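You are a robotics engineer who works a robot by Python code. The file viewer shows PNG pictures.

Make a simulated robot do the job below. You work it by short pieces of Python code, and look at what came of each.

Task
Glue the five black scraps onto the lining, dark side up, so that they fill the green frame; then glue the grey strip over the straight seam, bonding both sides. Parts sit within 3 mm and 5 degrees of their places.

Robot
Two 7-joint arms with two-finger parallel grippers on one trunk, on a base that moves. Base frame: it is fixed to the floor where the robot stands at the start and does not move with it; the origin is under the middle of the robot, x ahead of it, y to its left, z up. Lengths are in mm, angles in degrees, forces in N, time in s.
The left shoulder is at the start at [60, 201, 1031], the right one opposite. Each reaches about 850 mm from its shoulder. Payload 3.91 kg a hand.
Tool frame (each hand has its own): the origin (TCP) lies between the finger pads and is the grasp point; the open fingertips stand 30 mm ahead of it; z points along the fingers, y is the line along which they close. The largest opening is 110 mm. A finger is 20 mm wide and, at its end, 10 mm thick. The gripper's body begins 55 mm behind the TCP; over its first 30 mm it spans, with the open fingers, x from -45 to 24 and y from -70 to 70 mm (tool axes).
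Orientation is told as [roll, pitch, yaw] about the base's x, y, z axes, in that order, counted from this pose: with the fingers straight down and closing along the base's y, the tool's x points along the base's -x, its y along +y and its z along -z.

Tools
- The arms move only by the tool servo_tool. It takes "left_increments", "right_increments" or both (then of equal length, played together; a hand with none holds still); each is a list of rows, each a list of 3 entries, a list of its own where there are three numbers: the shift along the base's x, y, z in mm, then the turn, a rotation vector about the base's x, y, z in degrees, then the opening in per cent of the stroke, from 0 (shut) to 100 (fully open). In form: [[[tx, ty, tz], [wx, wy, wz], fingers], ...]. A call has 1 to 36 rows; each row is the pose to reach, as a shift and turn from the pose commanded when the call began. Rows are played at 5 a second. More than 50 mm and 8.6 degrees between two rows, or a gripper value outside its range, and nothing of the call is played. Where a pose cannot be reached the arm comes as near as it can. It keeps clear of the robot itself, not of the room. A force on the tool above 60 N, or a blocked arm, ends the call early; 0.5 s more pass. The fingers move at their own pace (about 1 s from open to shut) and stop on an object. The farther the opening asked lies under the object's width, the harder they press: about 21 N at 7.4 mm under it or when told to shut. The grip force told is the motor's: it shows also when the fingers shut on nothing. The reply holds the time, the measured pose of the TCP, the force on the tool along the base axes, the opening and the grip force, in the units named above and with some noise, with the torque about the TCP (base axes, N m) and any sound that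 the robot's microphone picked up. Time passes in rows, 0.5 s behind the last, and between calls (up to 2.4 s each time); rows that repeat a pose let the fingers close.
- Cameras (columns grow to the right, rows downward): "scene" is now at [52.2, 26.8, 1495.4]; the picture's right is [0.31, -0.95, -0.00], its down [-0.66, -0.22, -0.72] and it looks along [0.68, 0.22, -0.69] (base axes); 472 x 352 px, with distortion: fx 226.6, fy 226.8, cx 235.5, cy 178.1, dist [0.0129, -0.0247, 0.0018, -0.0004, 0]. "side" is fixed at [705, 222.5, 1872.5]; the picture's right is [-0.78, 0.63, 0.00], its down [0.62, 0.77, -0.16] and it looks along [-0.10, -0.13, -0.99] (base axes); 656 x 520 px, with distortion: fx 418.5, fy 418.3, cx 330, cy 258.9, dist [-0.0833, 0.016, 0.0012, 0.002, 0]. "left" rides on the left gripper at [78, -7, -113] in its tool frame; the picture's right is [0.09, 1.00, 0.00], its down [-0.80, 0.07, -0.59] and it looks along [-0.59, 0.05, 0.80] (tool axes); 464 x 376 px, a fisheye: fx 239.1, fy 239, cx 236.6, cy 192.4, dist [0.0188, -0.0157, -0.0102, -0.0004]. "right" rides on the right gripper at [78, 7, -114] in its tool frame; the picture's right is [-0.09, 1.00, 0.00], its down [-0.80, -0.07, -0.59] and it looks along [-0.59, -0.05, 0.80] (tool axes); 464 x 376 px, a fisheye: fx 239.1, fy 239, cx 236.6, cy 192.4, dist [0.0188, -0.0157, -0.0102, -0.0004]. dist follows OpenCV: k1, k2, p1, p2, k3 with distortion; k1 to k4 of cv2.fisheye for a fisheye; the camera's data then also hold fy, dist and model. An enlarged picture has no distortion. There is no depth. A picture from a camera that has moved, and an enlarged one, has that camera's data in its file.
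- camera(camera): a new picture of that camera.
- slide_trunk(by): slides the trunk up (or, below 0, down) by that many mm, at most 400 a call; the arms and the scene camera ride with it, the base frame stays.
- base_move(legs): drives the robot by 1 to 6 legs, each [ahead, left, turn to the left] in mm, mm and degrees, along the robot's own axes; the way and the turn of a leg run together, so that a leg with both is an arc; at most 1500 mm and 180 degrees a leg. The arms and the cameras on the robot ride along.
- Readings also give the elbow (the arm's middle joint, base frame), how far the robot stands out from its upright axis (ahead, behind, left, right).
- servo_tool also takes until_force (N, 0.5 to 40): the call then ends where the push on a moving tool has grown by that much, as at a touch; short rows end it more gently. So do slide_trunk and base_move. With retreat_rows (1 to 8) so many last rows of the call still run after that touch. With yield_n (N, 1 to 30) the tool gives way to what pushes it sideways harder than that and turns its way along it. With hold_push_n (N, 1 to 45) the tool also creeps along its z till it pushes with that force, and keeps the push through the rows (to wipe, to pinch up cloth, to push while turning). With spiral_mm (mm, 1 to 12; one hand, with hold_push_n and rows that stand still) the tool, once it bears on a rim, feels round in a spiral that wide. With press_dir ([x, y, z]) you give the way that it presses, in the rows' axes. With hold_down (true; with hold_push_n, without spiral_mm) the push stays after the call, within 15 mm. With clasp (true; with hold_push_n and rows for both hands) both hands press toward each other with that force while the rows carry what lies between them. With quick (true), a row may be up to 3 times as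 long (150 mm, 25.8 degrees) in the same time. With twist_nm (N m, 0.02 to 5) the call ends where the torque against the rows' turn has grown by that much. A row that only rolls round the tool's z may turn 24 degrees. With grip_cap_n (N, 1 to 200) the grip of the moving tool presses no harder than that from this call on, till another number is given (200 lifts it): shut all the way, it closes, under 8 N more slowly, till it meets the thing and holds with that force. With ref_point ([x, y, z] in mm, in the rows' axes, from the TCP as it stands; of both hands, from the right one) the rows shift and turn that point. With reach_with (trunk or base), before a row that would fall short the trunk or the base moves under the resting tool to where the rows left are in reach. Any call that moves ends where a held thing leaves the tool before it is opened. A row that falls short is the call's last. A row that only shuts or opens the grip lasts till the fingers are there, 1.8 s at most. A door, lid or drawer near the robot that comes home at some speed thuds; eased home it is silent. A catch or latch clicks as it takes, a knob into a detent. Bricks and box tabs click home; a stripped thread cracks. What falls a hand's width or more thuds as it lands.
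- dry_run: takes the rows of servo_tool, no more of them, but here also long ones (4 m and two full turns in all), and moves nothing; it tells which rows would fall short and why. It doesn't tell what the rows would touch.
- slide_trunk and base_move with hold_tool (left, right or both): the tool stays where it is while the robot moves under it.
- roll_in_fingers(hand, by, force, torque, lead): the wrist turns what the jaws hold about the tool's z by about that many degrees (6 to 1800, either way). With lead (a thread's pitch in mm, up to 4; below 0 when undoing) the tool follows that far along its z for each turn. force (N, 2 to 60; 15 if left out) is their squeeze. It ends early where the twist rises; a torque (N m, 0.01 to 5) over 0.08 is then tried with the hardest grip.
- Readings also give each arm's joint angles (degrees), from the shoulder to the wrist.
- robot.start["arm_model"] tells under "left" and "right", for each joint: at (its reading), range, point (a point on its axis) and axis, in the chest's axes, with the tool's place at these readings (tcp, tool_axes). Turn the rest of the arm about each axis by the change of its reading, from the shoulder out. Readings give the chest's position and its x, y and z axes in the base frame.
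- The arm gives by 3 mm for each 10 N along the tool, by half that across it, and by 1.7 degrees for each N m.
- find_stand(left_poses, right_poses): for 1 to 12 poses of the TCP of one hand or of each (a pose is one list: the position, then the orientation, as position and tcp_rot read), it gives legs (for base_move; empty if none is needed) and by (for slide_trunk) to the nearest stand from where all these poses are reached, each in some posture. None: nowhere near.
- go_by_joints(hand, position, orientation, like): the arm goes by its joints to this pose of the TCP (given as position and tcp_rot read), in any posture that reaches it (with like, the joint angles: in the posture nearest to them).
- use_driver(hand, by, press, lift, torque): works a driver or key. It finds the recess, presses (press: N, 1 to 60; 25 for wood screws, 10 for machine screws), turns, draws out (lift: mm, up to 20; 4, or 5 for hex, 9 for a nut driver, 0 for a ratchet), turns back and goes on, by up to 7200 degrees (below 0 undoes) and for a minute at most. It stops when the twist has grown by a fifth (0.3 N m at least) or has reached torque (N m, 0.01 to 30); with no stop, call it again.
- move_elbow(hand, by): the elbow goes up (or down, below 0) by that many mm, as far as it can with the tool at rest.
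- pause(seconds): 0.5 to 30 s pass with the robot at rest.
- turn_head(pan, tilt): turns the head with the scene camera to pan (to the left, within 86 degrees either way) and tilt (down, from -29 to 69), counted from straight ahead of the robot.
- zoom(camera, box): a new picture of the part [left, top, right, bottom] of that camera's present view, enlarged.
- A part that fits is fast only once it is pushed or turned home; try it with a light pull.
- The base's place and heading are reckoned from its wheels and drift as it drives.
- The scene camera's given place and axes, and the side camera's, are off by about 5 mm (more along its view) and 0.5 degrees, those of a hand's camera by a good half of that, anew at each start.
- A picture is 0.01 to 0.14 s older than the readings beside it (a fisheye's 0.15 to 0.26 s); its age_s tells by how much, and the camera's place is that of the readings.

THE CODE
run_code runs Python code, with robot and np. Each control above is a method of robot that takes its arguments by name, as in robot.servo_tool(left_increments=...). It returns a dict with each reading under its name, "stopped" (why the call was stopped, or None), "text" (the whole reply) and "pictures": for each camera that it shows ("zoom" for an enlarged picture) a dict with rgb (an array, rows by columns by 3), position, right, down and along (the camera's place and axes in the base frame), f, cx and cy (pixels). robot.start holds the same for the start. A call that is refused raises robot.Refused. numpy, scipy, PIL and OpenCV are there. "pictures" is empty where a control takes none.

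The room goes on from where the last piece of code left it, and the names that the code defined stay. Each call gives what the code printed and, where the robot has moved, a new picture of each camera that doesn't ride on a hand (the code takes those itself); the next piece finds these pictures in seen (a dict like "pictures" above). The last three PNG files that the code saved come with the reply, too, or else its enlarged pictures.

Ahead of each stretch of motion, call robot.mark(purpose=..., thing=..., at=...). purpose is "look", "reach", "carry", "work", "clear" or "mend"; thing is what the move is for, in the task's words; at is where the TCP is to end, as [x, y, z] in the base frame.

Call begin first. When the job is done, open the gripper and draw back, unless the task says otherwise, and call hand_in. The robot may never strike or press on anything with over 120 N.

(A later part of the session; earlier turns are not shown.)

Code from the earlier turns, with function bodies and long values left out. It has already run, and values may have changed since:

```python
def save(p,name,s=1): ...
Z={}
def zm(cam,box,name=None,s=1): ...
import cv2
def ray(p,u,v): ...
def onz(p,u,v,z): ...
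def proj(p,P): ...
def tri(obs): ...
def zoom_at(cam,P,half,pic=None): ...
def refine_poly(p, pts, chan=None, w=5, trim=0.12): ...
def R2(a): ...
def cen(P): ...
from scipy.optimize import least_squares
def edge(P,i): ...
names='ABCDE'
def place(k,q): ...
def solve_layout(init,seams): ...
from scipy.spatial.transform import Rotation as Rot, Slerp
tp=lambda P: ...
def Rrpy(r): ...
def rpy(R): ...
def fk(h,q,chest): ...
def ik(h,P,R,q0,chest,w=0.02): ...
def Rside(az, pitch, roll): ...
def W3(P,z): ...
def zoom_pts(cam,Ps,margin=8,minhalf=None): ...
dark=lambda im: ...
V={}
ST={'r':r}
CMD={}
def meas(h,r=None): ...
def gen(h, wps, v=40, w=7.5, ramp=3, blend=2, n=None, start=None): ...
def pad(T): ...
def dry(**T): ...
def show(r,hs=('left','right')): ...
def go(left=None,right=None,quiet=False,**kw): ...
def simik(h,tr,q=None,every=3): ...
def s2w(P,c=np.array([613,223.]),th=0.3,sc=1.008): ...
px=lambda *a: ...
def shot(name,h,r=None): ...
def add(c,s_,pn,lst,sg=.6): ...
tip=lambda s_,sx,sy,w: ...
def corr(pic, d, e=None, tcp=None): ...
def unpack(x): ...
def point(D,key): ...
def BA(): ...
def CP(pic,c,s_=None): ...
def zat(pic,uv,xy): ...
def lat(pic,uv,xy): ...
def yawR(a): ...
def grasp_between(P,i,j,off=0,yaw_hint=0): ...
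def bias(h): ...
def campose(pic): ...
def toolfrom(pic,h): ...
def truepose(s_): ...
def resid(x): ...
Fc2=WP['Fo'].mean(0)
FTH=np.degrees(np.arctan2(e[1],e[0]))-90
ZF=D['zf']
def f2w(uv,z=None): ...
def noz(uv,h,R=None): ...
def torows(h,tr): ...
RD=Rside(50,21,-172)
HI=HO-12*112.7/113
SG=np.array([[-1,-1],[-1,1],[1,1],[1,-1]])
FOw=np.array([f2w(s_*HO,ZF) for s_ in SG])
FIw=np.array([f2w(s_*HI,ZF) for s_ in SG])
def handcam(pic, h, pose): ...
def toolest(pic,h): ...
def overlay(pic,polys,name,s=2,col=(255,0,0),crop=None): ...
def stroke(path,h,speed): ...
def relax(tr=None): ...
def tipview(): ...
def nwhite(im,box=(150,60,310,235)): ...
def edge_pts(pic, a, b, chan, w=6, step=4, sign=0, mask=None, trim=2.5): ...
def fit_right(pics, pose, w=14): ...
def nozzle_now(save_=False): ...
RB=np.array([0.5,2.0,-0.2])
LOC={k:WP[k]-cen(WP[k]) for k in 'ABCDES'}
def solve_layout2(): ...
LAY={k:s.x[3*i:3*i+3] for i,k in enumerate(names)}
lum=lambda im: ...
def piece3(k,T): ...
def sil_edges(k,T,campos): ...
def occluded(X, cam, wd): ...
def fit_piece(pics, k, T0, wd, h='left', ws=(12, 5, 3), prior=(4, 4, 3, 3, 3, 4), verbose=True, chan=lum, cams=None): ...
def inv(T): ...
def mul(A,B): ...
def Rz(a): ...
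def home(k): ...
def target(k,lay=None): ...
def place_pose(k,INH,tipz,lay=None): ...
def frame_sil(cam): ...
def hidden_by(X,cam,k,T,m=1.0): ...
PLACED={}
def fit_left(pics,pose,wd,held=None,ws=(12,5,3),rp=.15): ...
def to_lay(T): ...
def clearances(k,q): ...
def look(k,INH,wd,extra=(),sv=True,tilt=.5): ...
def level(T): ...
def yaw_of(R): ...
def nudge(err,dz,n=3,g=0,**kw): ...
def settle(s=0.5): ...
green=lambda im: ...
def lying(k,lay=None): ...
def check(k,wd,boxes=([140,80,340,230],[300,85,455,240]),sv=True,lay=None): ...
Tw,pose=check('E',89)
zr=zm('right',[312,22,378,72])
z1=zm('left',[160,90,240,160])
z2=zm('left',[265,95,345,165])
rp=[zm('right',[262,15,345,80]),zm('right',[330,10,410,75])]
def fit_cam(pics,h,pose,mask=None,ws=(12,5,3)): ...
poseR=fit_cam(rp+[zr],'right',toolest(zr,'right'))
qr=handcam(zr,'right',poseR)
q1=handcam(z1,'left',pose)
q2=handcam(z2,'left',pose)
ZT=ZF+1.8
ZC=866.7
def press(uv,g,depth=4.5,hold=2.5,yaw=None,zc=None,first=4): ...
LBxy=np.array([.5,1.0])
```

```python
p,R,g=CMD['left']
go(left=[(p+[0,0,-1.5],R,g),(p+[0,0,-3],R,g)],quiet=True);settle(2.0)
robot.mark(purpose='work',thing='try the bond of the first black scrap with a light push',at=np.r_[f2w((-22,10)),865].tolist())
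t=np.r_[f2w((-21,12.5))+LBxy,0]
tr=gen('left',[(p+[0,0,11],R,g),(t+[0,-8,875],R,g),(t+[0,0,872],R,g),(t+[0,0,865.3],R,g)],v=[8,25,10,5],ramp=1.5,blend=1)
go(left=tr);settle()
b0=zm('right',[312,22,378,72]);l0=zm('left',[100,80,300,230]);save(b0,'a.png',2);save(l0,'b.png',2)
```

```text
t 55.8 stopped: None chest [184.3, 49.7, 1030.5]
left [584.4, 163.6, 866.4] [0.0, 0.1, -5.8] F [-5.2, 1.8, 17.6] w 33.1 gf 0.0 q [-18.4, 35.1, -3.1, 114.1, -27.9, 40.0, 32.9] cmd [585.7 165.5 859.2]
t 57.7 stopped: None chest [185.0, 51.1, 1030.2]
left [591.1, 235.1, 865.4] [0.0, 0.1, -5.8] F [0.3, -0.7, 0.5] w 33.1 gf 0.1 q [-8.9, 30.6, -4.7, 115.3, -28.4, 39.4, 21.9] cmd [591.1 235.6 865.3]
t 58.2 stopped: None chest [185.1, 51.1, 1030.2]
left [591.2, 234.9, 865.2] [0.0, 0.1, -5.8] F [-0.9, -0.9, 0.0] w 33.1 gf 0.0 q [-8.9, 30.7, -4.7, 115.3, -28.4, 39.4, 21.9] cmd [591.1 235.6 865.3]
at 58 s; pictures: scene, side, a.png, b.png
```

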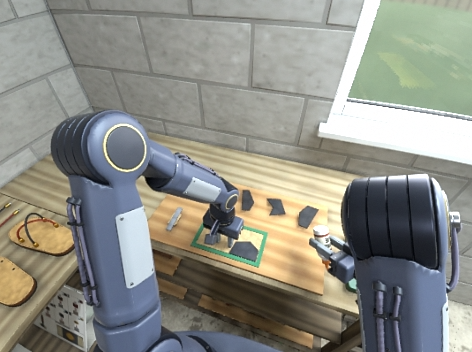

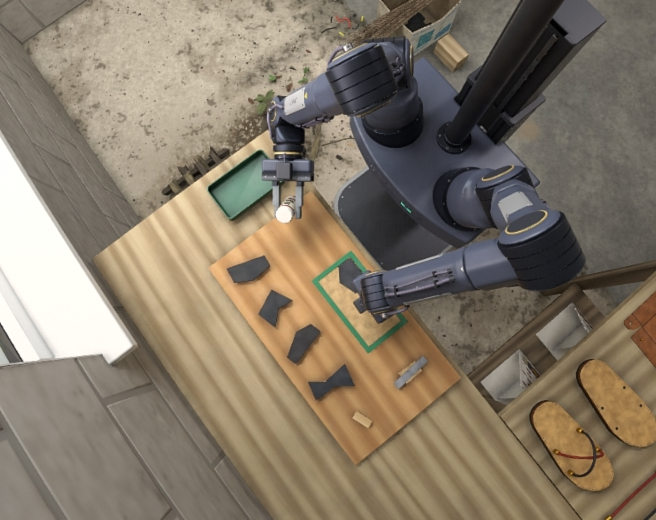

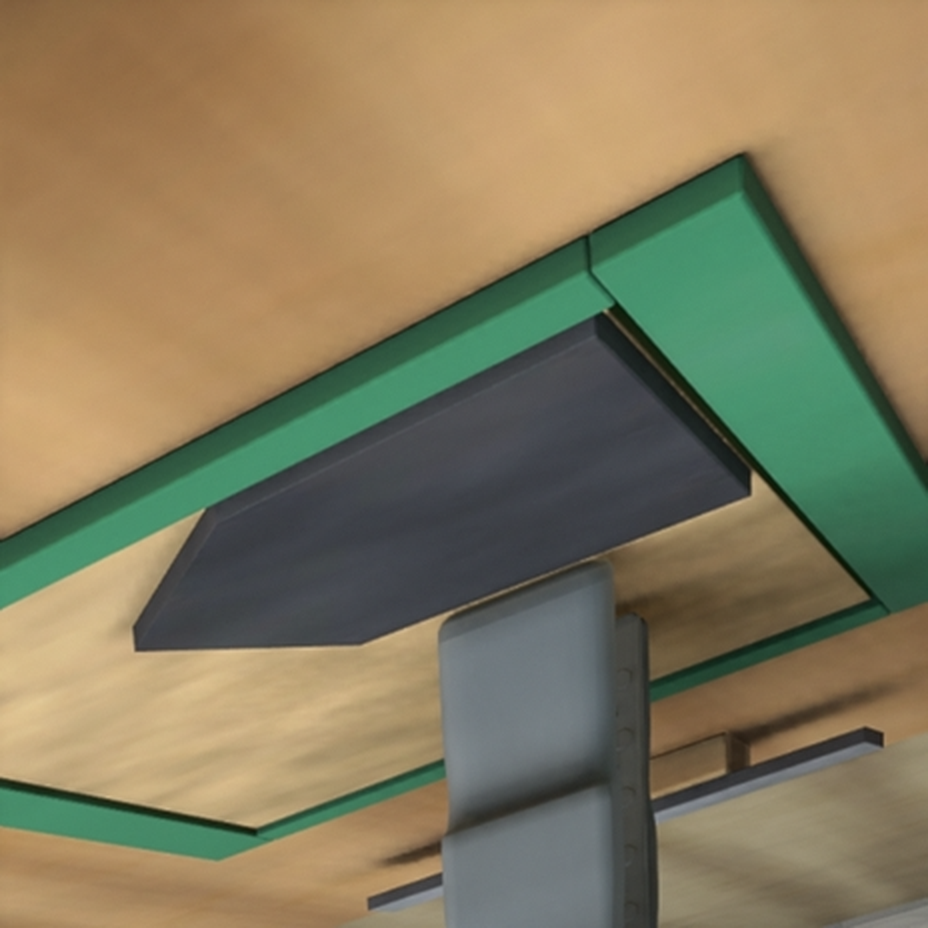

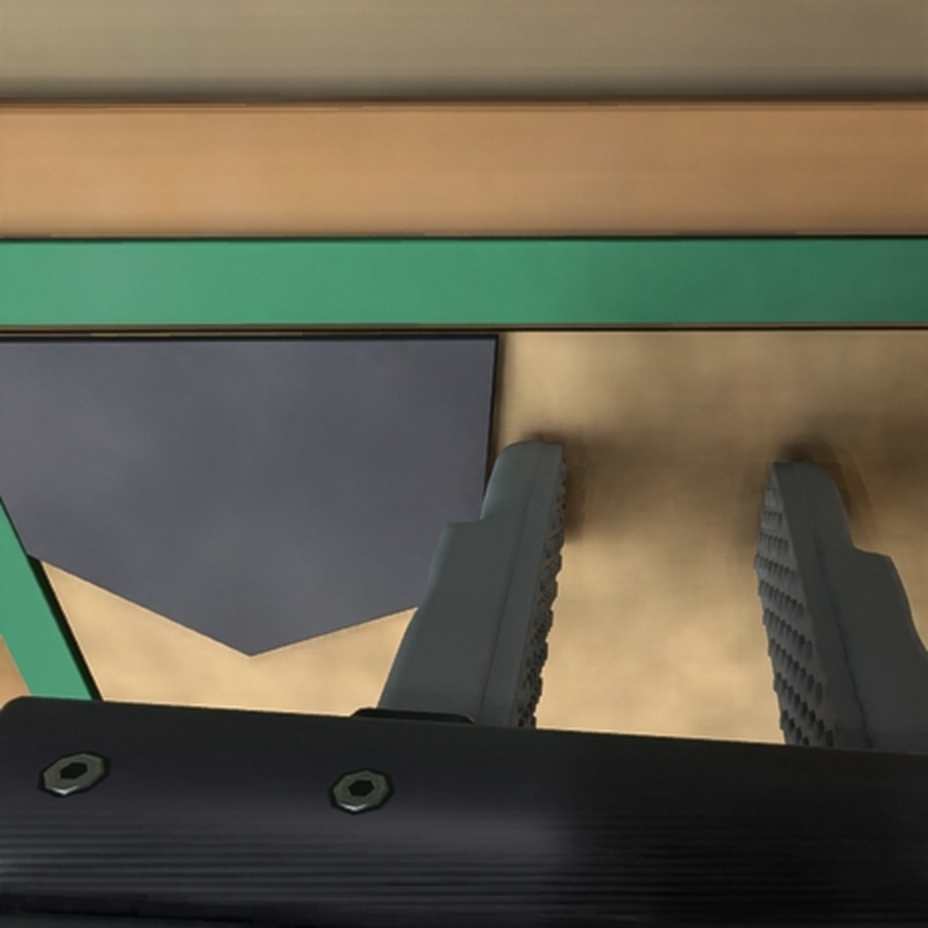

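```python
p,R,g=CMD['left'];d=np.array([-.17,-.98,0])
r=go(left=[(p+d*s,R,g) for s in np.arange(1,13)*.6],until_force=2.0);print(r['text'][:200]);settle()
b1=zm('right',[312,22,378,72]);l1=zm('left',[100,80,300,230])
save(np.hstack([b0['rgb'],b1['rgb']]),'a.png',2);save(l1,'b.png',2)
```

```text
t 60.3 stopped: stopped in row 8 (left hand): the force on the tool changed by as much as was asked; the commanded pose now lies on the row's line, as far along as the tool got chest [185.1, 51.2, 1030.2]
left [589.0, 230.5, 867.5] [0.1, 0.1, -5.8] F [-0.2, 1.3, -1.0] w 32.7 gf 0.1 q [-9.6, 30.6, -4.7, 115.5, -28.5, 39.5, 22.6] cmd [589.  230.5 867.5]
clock: 60.3
left_position: [589.0, 230.5, 867.5]
left_tcp_rot: [0.1, 0.1, -5.8]
left_contact_force: [-0.2, 1.3, -1.0]
left_wrist_torque: [0.04, -0.03, 0.02]
left_grip_width: 32.7
left_finger_force: 0.
t 60.8 stopped: None chest [185.1, 51.2, 1030.2]
left [589.0, 230.5, 867.5] [0.1, 0.1, -5.8] F [-0.4, 0.9, -0.4] w 32.7 gf 0.0 q [-9.6, 30.6, -4.7, 115.5, -28.5, 39.5, 22.6] cmd [589.  230.5 867.5]
at 61 s; pictures: scene, side, a.png, b.png
```

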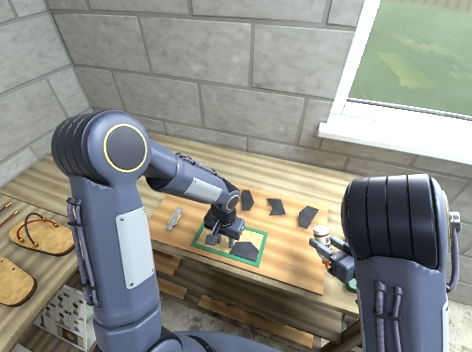

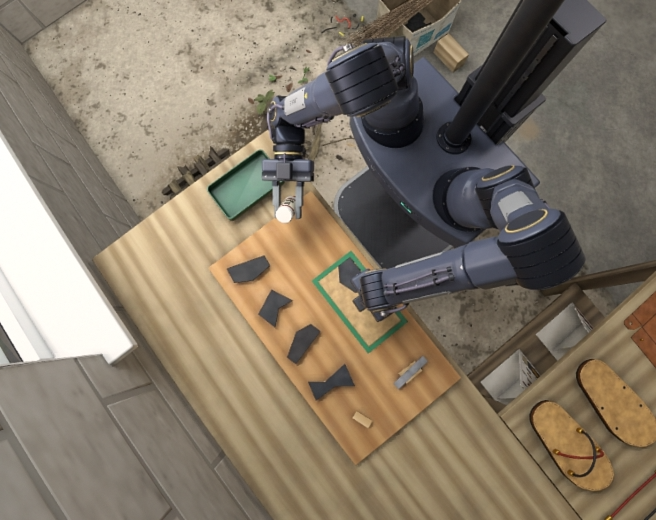

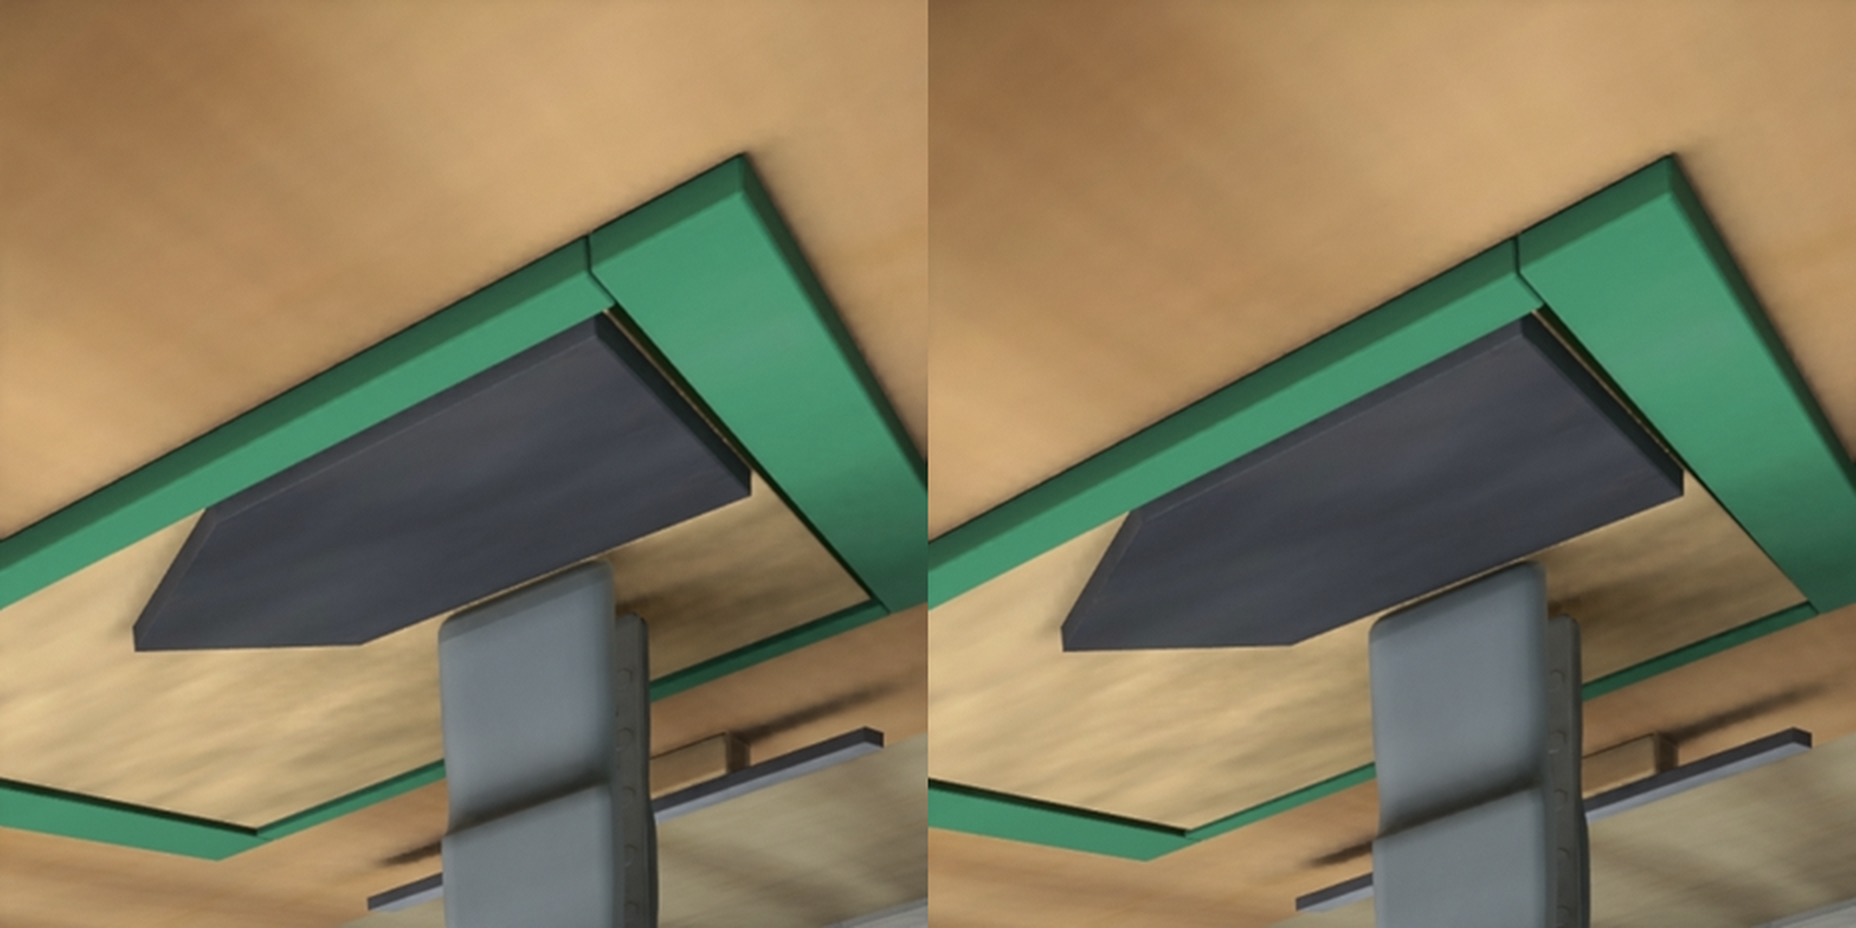

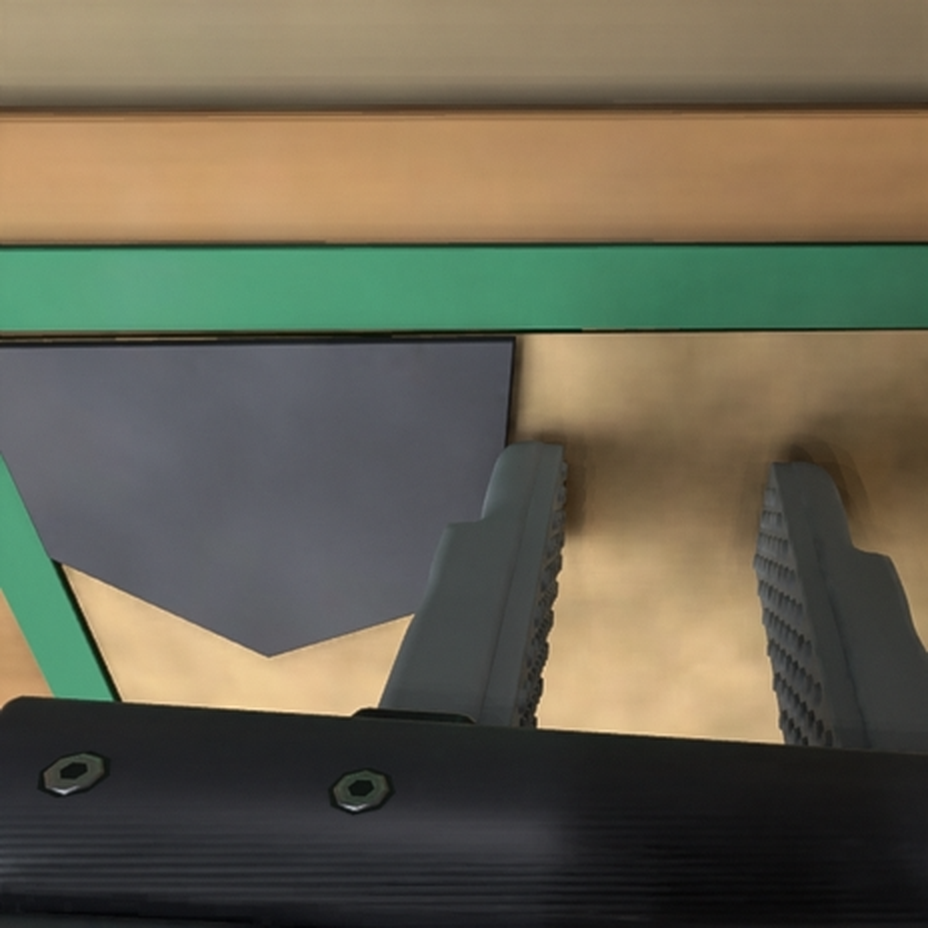

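```python
def fit_flat(cams,k,T0,edges,mask=None,ws=(8,4,3),chan=lum,thr=.06):
    # planar fit (x,y,yaw) from chosen silhouette edges
    x=np.zeros(3);mk=lambda x:(T0[0]+np.r_[x[:2],0],Rz(x[2])@T0[1])
    for ww in ws:
        T=mk(x);top,bot=piece3(k,T);M=[]
        for j,q in enumerate(cams):
            E=[]
            for i,vis in sil_edges(k,T,q['position']):
                if i not in edges: continue
                P=bot if vis else top;a,b=P[i],P[(i+1)%len(P)]
                n3=T[1]@np.r_[edge(LOC[k],i)[2],0];mid=(a+b)/2;ou=proj(q,mid+n3)[0]-proj(q,mid)[0];dd=proj(q,b)[0]-proj(q,a)[0]
                e=edge_pts(q,a,b,chan,w=ww,sign=np.sign(ou@np.array([-dd[1],dd[0]])),mask=(mask and (lambda X:mask(X,j))))
                E+=[(T[1].T@(m[0]-T[0]),m[1],m[2]) for m in e if m[3]>thr]
            if E: M.append((q,)+tuple(np.array(v) for v in zip(*E)))
        def f(x):
            T=mk(x);return np.concatenate([((proj(q,X@T[1].T+T[0])-uv)*n).sum(1)/.5 for q,X,uv,n in M]+[x/3])
        s=least_squares(f,x,loss='cauchy',f_scale=1);x=s.x
    print('flat fit res',round(np.percentile(np.abs(s.fun),70)*.5,2),len(s.fun));return mk(x)
def report(k,T):
    q=to_lay(T);err=q-LAY[k];err[2]=(err[2]+180)%360-180;print(k,'error',np.round(err,2).tolist(),clearances(k,q));return err
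ex=zm('left',[270,85,440,240])
for nm,l,pose0 in (('before',l0,(np.array([591.5,235.3,866.6]),yawR(-5.8))),('after',l1,(np.array([590.5,231.5,867.5]),yawR(-5.8)))):
    pose=fit_left([l]+([ex] if nm=='after' else []),pose0,33);Ti=inv(pose);q=handcam(l,'left',pose);ct=Ti[0]+Ti[1]@q['position']
    T=fit_flat([q],'E',PLACED['E'],[1,2,3],mask=lambda X,j:not occluded(Ti[0]+Ti[1]@X,ct,33));print(nm,pose[0]);report('E',T)
    overlay(q,[FIw,piece3('E',T)[0]],nm+'.png',2)
save(zm('left',[85,95,165,200]),'c.png',2)
```

```text
frame fit dx [-0.26, 0.0, -0.03, 0.0, 0.0, -0.03] res 0.01 82
flat fit res 0.23 55
before [591.2 235.3 866.6]
E error [1.25, -0.13, -0.05] {'u-': 2.5, 'v-': 0.99}
frame fit dx [-0.39, 0.34, -0.47, 0.0, 0.01, 0.03] res 0.24 153
flat fit res 0.28 51
after [590.1 231.8 867. ]
E error [0.91, -0.56, -0.15] {'u-': 2.08, 'v-': 0.55}
at 61 s; pictures: before.png, after.png, c.png
```

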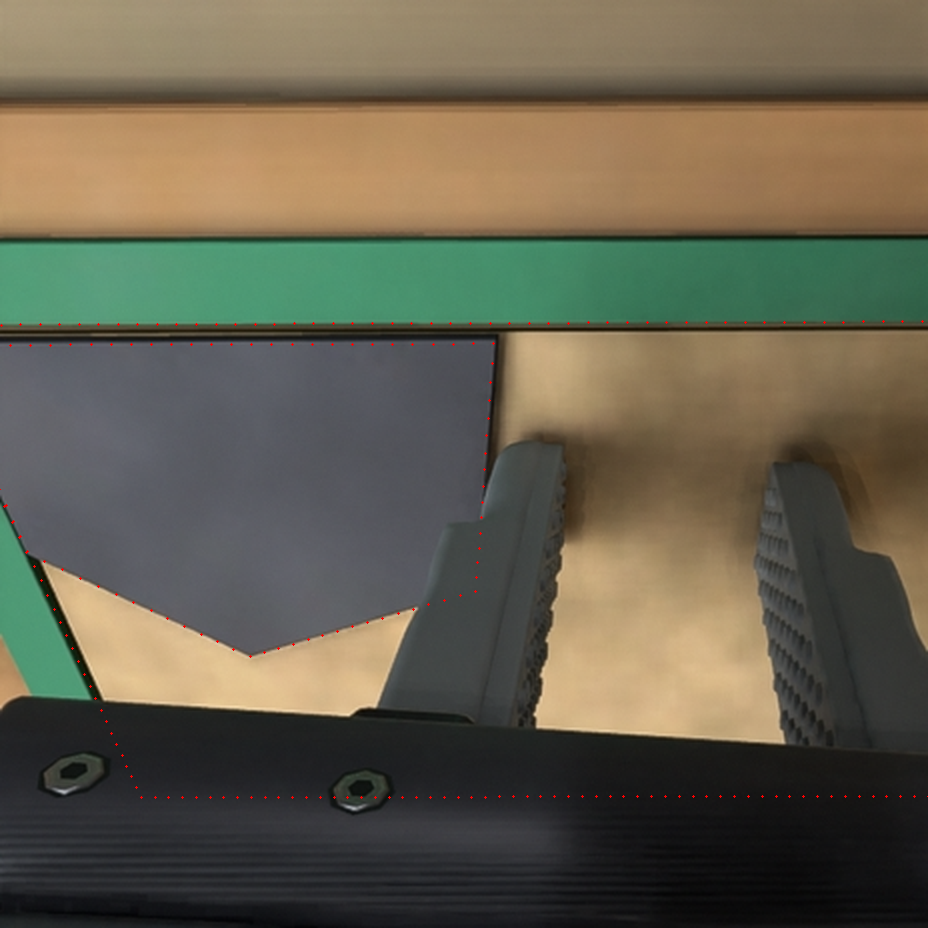

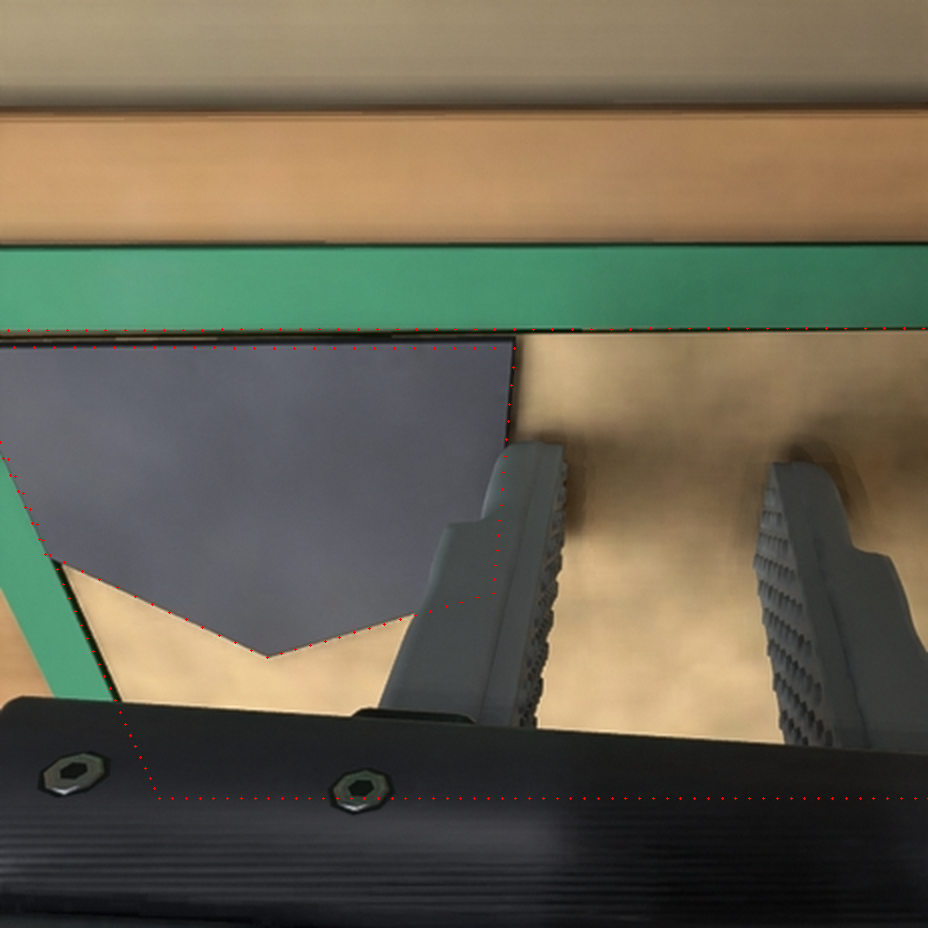

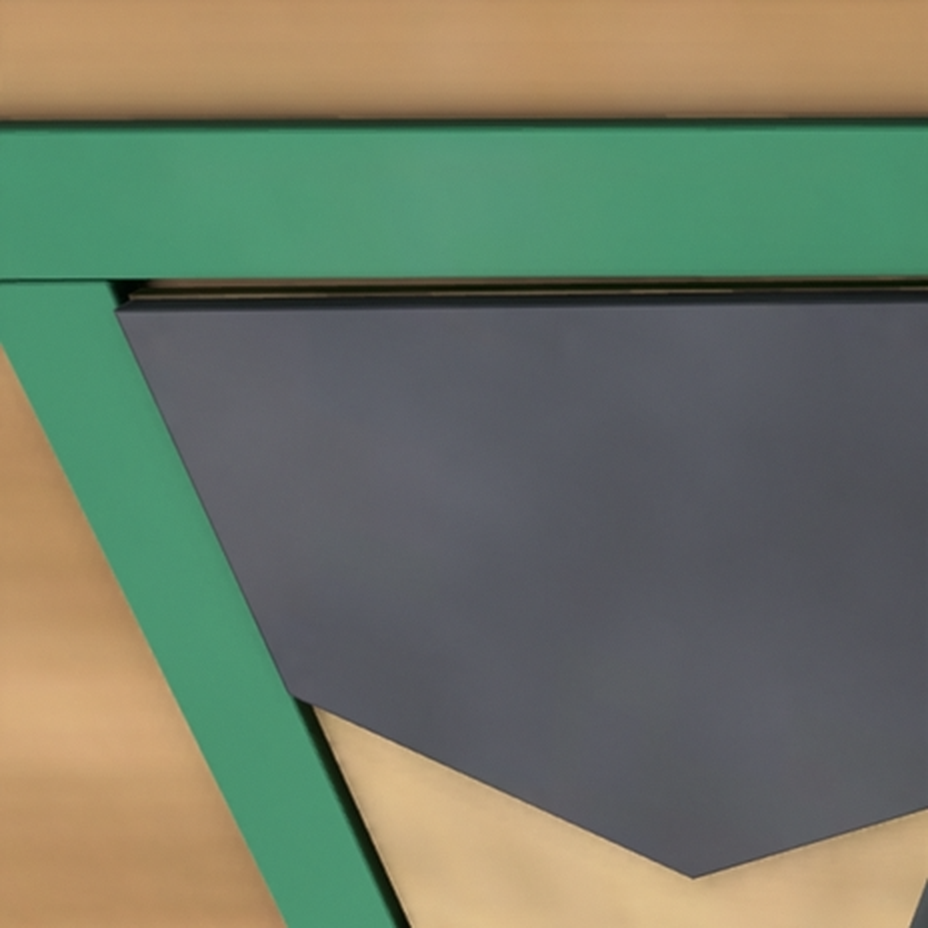

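```python
BEAD={'B':[(9,-88),(37,-87),(38,-44),(15,-37),(22,-62)],
'A':[(-37,0),(-37,9),(-12,15),(8,18),(37,3),(37,-6),(14,1),(-14,-2)],
'D':[(-37,55),(-37,34),(-4,42),(10,44),(37,30),(37,56)],
'C':[(37,88),(37,81),(-10,66),(-37,78),(-37,88),(8,88)]}
im=np.full((620,1100,3),255,np.uint8)
for k in names:
    Q=place(k,LAY[k]);cv2.fillPoly(im,[tp(Q)],(80,80,80))
    if k in BEAD:
        P=np.array(BEAD[k],float);cv2.polylines(im,[tp(P)],False,(230,230,200),30);print(k,np.linalg.norm(np.diff(P,axis=0),axis=1).sum(),[round(cv2.pointPolygonTest(Q.astype(np.float32),tuple(p),True),1) for p in P])
save(im,'a.png')
ch=np.array(ST['r']['chest position'])
q=np.array(ST['r']['right_joint angles'])
print(fk('right',q,ch)[2][[3,5]])
for az in (50,65):
    q=np.array(ST['r']['right_joint angles']);Rr=Rside(az,21,-172);st=tuple(CMD['right'])
    for uv in [(9,-88),(-37,0),(37,3),(-37,55),(-37,88),(37,88)]:
        tr=gen('right',[(noz(uv,3,Rr),Rr,0)],start=st);st=tr[-1]
        for p,R,g in tr: q,e=ik('right',p,R,q,ch)
        print(az,uv,q,fk('right',q,ch)[2][[3,5]].round(0).tolist())
q=np.array(ST['r']['left_joint angles'])
for P,yw in (([660,400,960],-40),([785,101,900],-70),([778,-10,870],-99),([778,-10,870],81),([790,400,960],75)):
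    qq,e=ik('left',np.array(P,float),yawR(yw),q+[0,0,0,0,0,0,yw*.8],ch);print(P,yw,qq,round(e),fk('left',qq,ch)[2][[3,5]].round(0).tolist())
```

```text
A 148.78521035615066 [12.1, 11.8, 11.2, 10.4, 12.1, 12.1, 23.6, 15.6]
B 121.03261831929389 [10.0, 12.4, 11.5, 12.3, 11.2]
C 140.88215893956436 [11.6, 11.5, 11.7, 12.1, 11.6, 11.6]
D 125.51180196792134 [7.1, 11.3, 11.7, 13.0, 10.8, 10.9]
[[ 432.1  -36.3 1286.9]
 [ 485.  -194.5 1023.2]]
50 (9, -88) [-64.6  68.8 -47.3 118.  -26.1 -62.9  42.5] [[379.0, 75.0, 1243.0], [532.0, 12.0, 978.0]]
50 (-37, 0) [-77.2  71.6 -41.6 114.1 -11.8 -51.8  41.7] [[315.0, 107.0, 1238.0], [488.0, 101.0, 978.0]]
50 (37, 3) [-67.   73.2 -42.6 101.9 -21.5 -48.1  45.8] [[370.0, 96.0, 1224.0], [562.0, 103.0, 978.0]]
50 (-37, 55) [-80.3  74.9 -40.4 105.1  -7.9 -43.4  43. ] [[299.0, 121.0, 1224.0], [488.0, 156.0, 978.0]]
50 (-37, 88) [-81.3  76.9 -39.7  99.1  -5.7 -38.3  43.1] [[293.0, 129.0, 1214.0], [489.0, 189.0, 978.0]]
50 (37, 88) [-69.8  78.1 -38.9  88.  -16.1 -35.5  46.1] [[358.0, 117.0, 1203.0], [563.0, 188.0, 978.0]]
65 (9, -88) [-58.9  68.9 -48.8 113.4 -43.9 -71.5  44. ] [[406.0, 62.0, 1237.0], [567.0, -6.0, 978.0]]
65 (-37, 0) [-70.7  70.8 -42.4 111.5 -31.6 -61.   44.2] [[349.0, 94.0, 1238.0], [522.0, 83.0, 978.0]]
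65 (37, 3) [-61.9  73.6 -44.1  98.1 -40.2 -58.3  51.1] [[396.0, 86.0, 1218.0], [596.0, 85.0, 978.0]]
65 (-37, 55) [-73.7  73.8 -40.3 103.2 -28.4 -53.3  47.3] [[335.0, 110.0, 1226.0], [523.0, 138.0, 978.0]]
65 (-37, 88) [-74.7  75.7 -39.   97.5 -27.2 -48.4  48.8] [[330.0, 118.0, 1217.0], [523.0, 171.0, 978.0]]
65 (37, 88) [-64.8  78.2 -39.9  85.  -37.6 -46.3  55.5] [[385.0, 107.0, 1198.0], [597.0, 170.0, 978.0]]
[660, 400, 960] -40 [  9.2  25.   -4.6  89.6 -19.9  62.2 -44.4] 0 [[385.0, 379.0, 1311.0], [660.0, 400.0, 1165.0]]
[785, 101, 900] -70 [-16.1  60.2   2.3  58.7 -22.6  69.  -43. ] 0 [[525.0, 233.0, 1217.0], [785.0, 101.0, 1105.0]]
[778, -10, 870] -99 [-24.7  72.3   3.7  46.8 -22.6  71.6 -63.7] 0 [[536.0, 161.0, 1173.0], [778.0, -10.0, 1075.0]]
[778, -10, 870] 81 [-26.6  72.3  -1.4  46.8 -17.6  70.9 114.3] 0 [[532.0, 152.0, 1177.0], [778.0, -10.0, 1075.0]]
[790, 400, 960] 75 [  8.2  46.9  -3.3  53.2 -17.8  76.9  68.3] 0 [[488.0, 364.0, 1236.0], [790.0, 400.0, 1165.0]]
at 61 s; pictures: a.png
```

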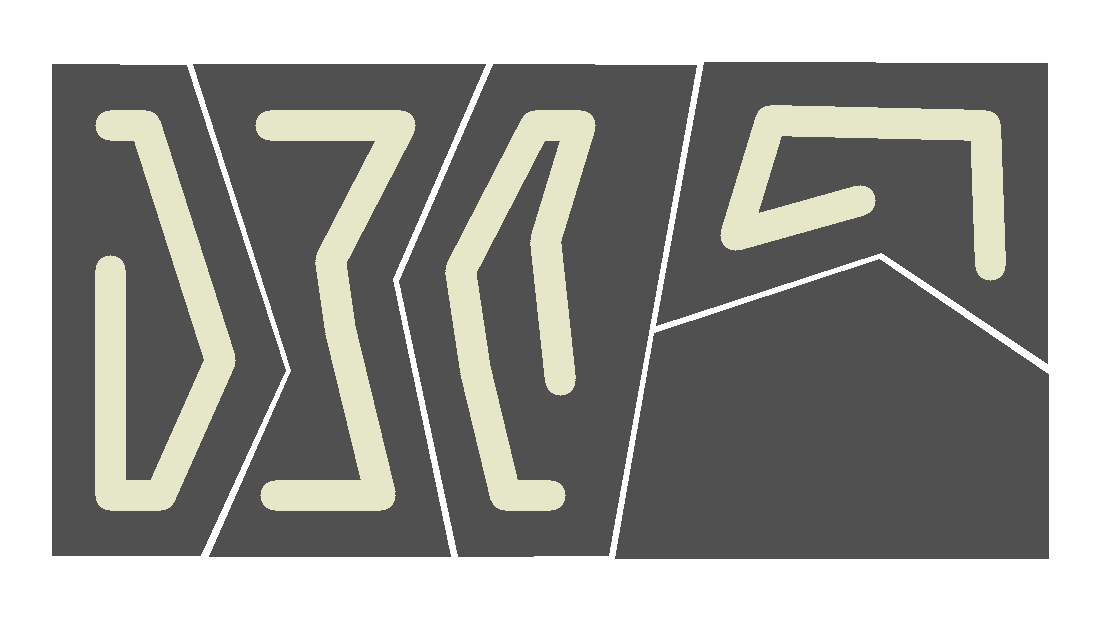

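```python
ZLIN=ZF-1.05
red=lambda im:im[...,0]/300
def lin_edges(L,HL):
    P=np.array([np.r_[f2w((s_*HL)@R2(L[2]).T+L[:2]),ZLIN] for s_ in SG]);return P
def fit_lining(cams,L0,HL,mask=None,ws=(6,3,2),free_size=False,prior=.7):
    x=np.r_[L0,HL]
    for ww in ws:
        P=lin_edges(x[:3],x[3:]);M=[];cnt=[0]*4
        for j,q in enumerate(cams):
            for i in range(4):
                a,b=P[i],P[(i+1)%4];mid=(a+b)/2;n3=np.r_[mid[:2]-P.mean(0)[:2],0];n3/=np.linalg.norm(n3)
                if (q['position']-mid)@n3/(q['position'][2]-ZLIN)>.55: continue
                ou=proj(q,mid+n3)[0]-proj(q,mid)[0];dd=proj(q,mid+(b-a)*.01)[0]-proj(q,mid)[0]
                e=[m for m in edge_pts(q,a,b,red,w=ww,step=6,sign=-np.sign(ou@np.array([-dd[1],dd[0]])),mask=(mask and (lambda X:mask(X,j)))) if m[3]>.04]
                if e: M.append((q,i,np.array([np.linalg.norm(m[0]-a)/np.linalg.norm(b-a) for m in e]),np.array([m[1] for m in e]),np.array([m[2] for m in e])));cnt[i]+=len(e)
        def f(x):
            P=lin_edges(x[:3],x[3:])
            return np.concatenate([((proj(q,P[i]+t[:,None]*(P[(i+1)%4]-P[i]))-uv)*n).sum(1)/.5 for q,i,t,uv,n in M]+[(x[:3]-L0)/prior,(x[3:]-HL)*(1 if free_size else 300)])
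        s=least_squares(f,x,loss='cauchy',f_scale=1);x=s.x
    print('lining',np.round(x,2).tolist(),'res',round(np.percentile(np.abs(s.fun),70)*.5,2),cnt);return x
sq=CP(Z['kF'],'side');fit_lining([sq],np.zeros(3),np.array([49.9,99.8]),free_size=True)
pv=fit_cam([V['left']],'left',truepose('L1'),ws=(4,3,2));fit_lining([handcam(V['left'],'left',pv)],np.zeros(3),np.array([49.9,99.8]),free_size=True,ws=(3,2))
pics=[zm('left',b) for b in ([85,95,215,215],[190,85,330,215],[300,90,400,215])]
pose=fit_left(pics,(np.array([590.1,231.8,867.]),yawR(-5.8)),33);Ti=inv(pose);cams=[handcam(p_,'left',pose) for p_ in pics];ct=Ti[0]+Ti[1]@cams[0]['position']
vis=lambda X,j:not occluded(Ti[0]+Ti[1]@X,ct,33)
T=fit_flat(cams,'E',PLACED['E'],[0,1,2,3],mask=vis,ws=(5,3,2));report('E',T);PLACED['E']=T
x=fit_lining(cams,np.zeros(3),np.array([49.9,99.8]),mask=lambda X,j:vis(X,j) and not hidden_by(X,cams[0]['position'],'E',T,1.5),free_size=True)
for q,nm in zip(cams,'abc'): overlay(q,[FIw,piece3('E',T)[0],lin_edges(x[:3],x[3:])],nm+'.png',2)
```

```text
lining [-0.08, -0.07, 0.0, 49.99, 99.87] res 0.01 [60, 30, 61, 29]
cam fit [-1.29, -0.06, 0.27, 0.05, -0.14, 0.02] 0.02 174
lining [0.07, -0.13, 0.03, 49.89, 99.82] res 0.01 [53, 24, 46, 25]
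frame fit dx [0.01, 0.01, -0.03, -0.01, 0.08, 0.02] res 0.26 285
flat fit res 0.91 138
E error [-0.02, 0.3, -0.36] {'u-': 1.01, 'v-': 1.37}
lining [0.02, -0.35, 0.39, 49.85, 99.92] res 0.01 [112, 49, 0, 10]
at 61 s; pictures: a.png, b.png, c.png
```

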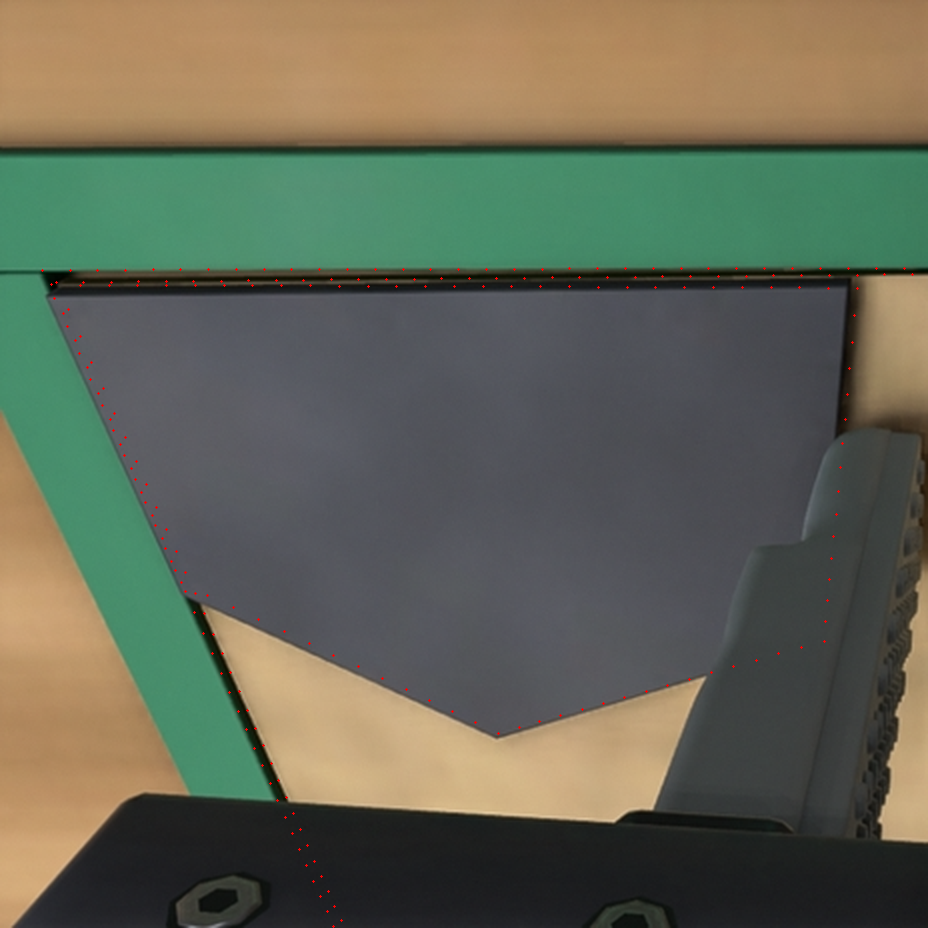

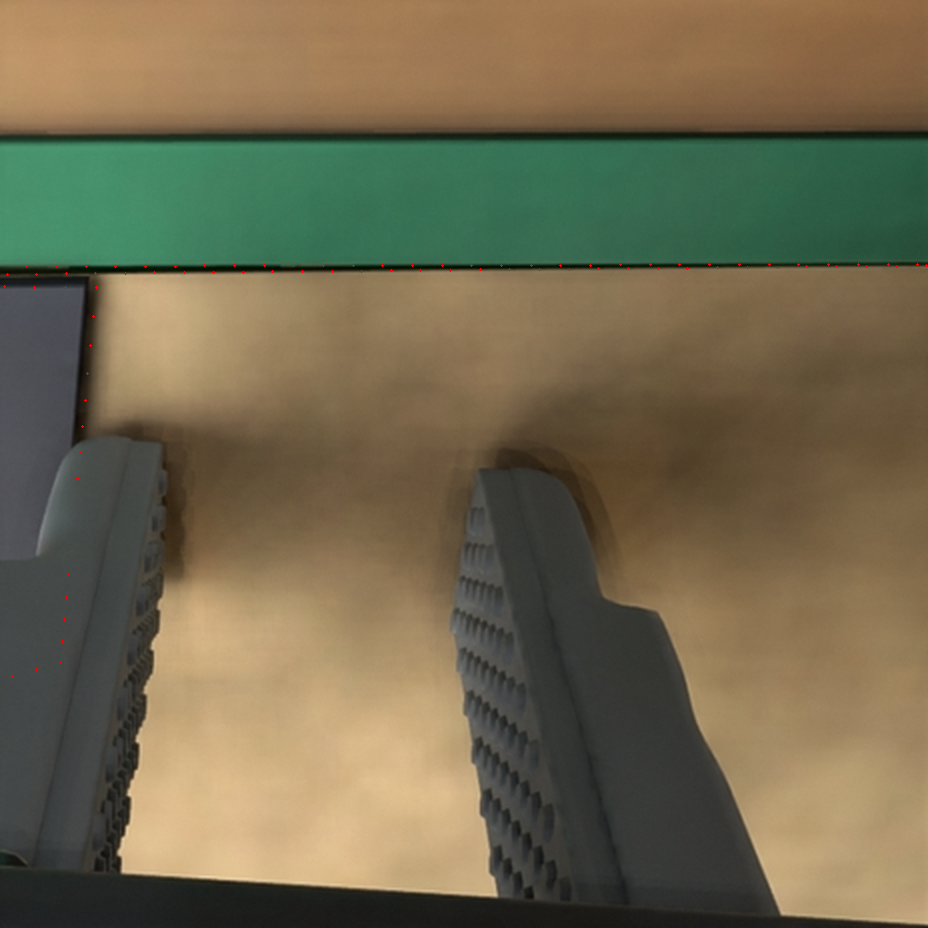

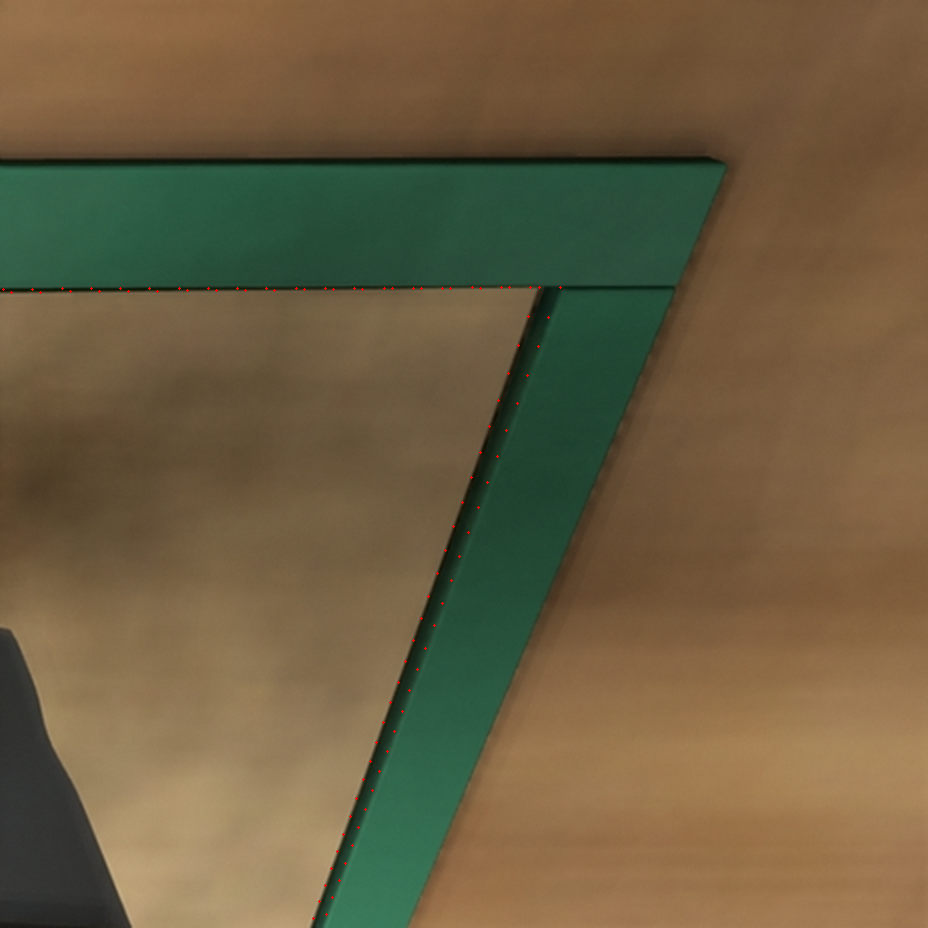

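```python
HL=np.array([49.92,99.85]);LIN=np.array([0.02,-0.35,0.39])
p,R,g=CMD['left'];CMD['left'][0]=p=np.array([589.8,232.3,866.])
trL=gen('left',[(p+[0,4,14],R,g),(np.array([625,320,940.]),yawR(-20),85),(np.array([670,395,965.]),yawR(-40),85)],v=[10,40,40],ramp=2)
trR=[tuple(CMD['right'])]*3+gen('right',[(noz((5,-112),32)+RB,RD,0),(noz(BEAD['B'][0],10)+RB,RD,0)],v=[36,15])
dry(left=trL,right=trR)
robot.mark(purpose='carry',thing='glue bottle to the place of the second scrap; left hand clears the frame',at=trR[-1][0].tolist())
go(left=trL,right=trR);settle()
pose,uv,hh=nozzle_now(True)
```

```text
14 rows: every row is in reach
t 64.8 stopped: None chest [185.6, 51.0, 1030.6]
left [670.4, 394.1, 965.6] [-0.3, -0.3, -40.1] F [-0.5, 0.6, -0.2] w 94.0 gf 0.0 q [13.0, 25.7, 2.4, 87.6, -22.7, 64.5, -41.5] cmd [670. 395. 965.]
right [653.4, 157.7, 911.7] [19.6, -67.8, 28.8] F [-0.2, 0.0, -0.5] w 37.4 gf 6.9 q [-66.1, 68.5, -48.8, 118.9, -26.1, -63.2, 43.6] cmd [655.9 161.1 911.8]
t 65.3 stopped: None chest [185.6, 51.1, 1030.6]
left [670.4, 394.1, 965.5] [-0.3, -0.3, -40.1] F [-0.5, 0.3, 0.9] w 94.0 gf 0.1 q [13.0, 25.7, 2.4, 87.6, -22.7, 64.5, -41.5] cmd [670. 395. 965.]
nozzle uv [  7.6 -88.9] height over frame top 6.77 tcp [653.7 158.1 911.1] res 0.21 241
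at 65 s; pictures: scene, side, a.png, b.png, c.png
```

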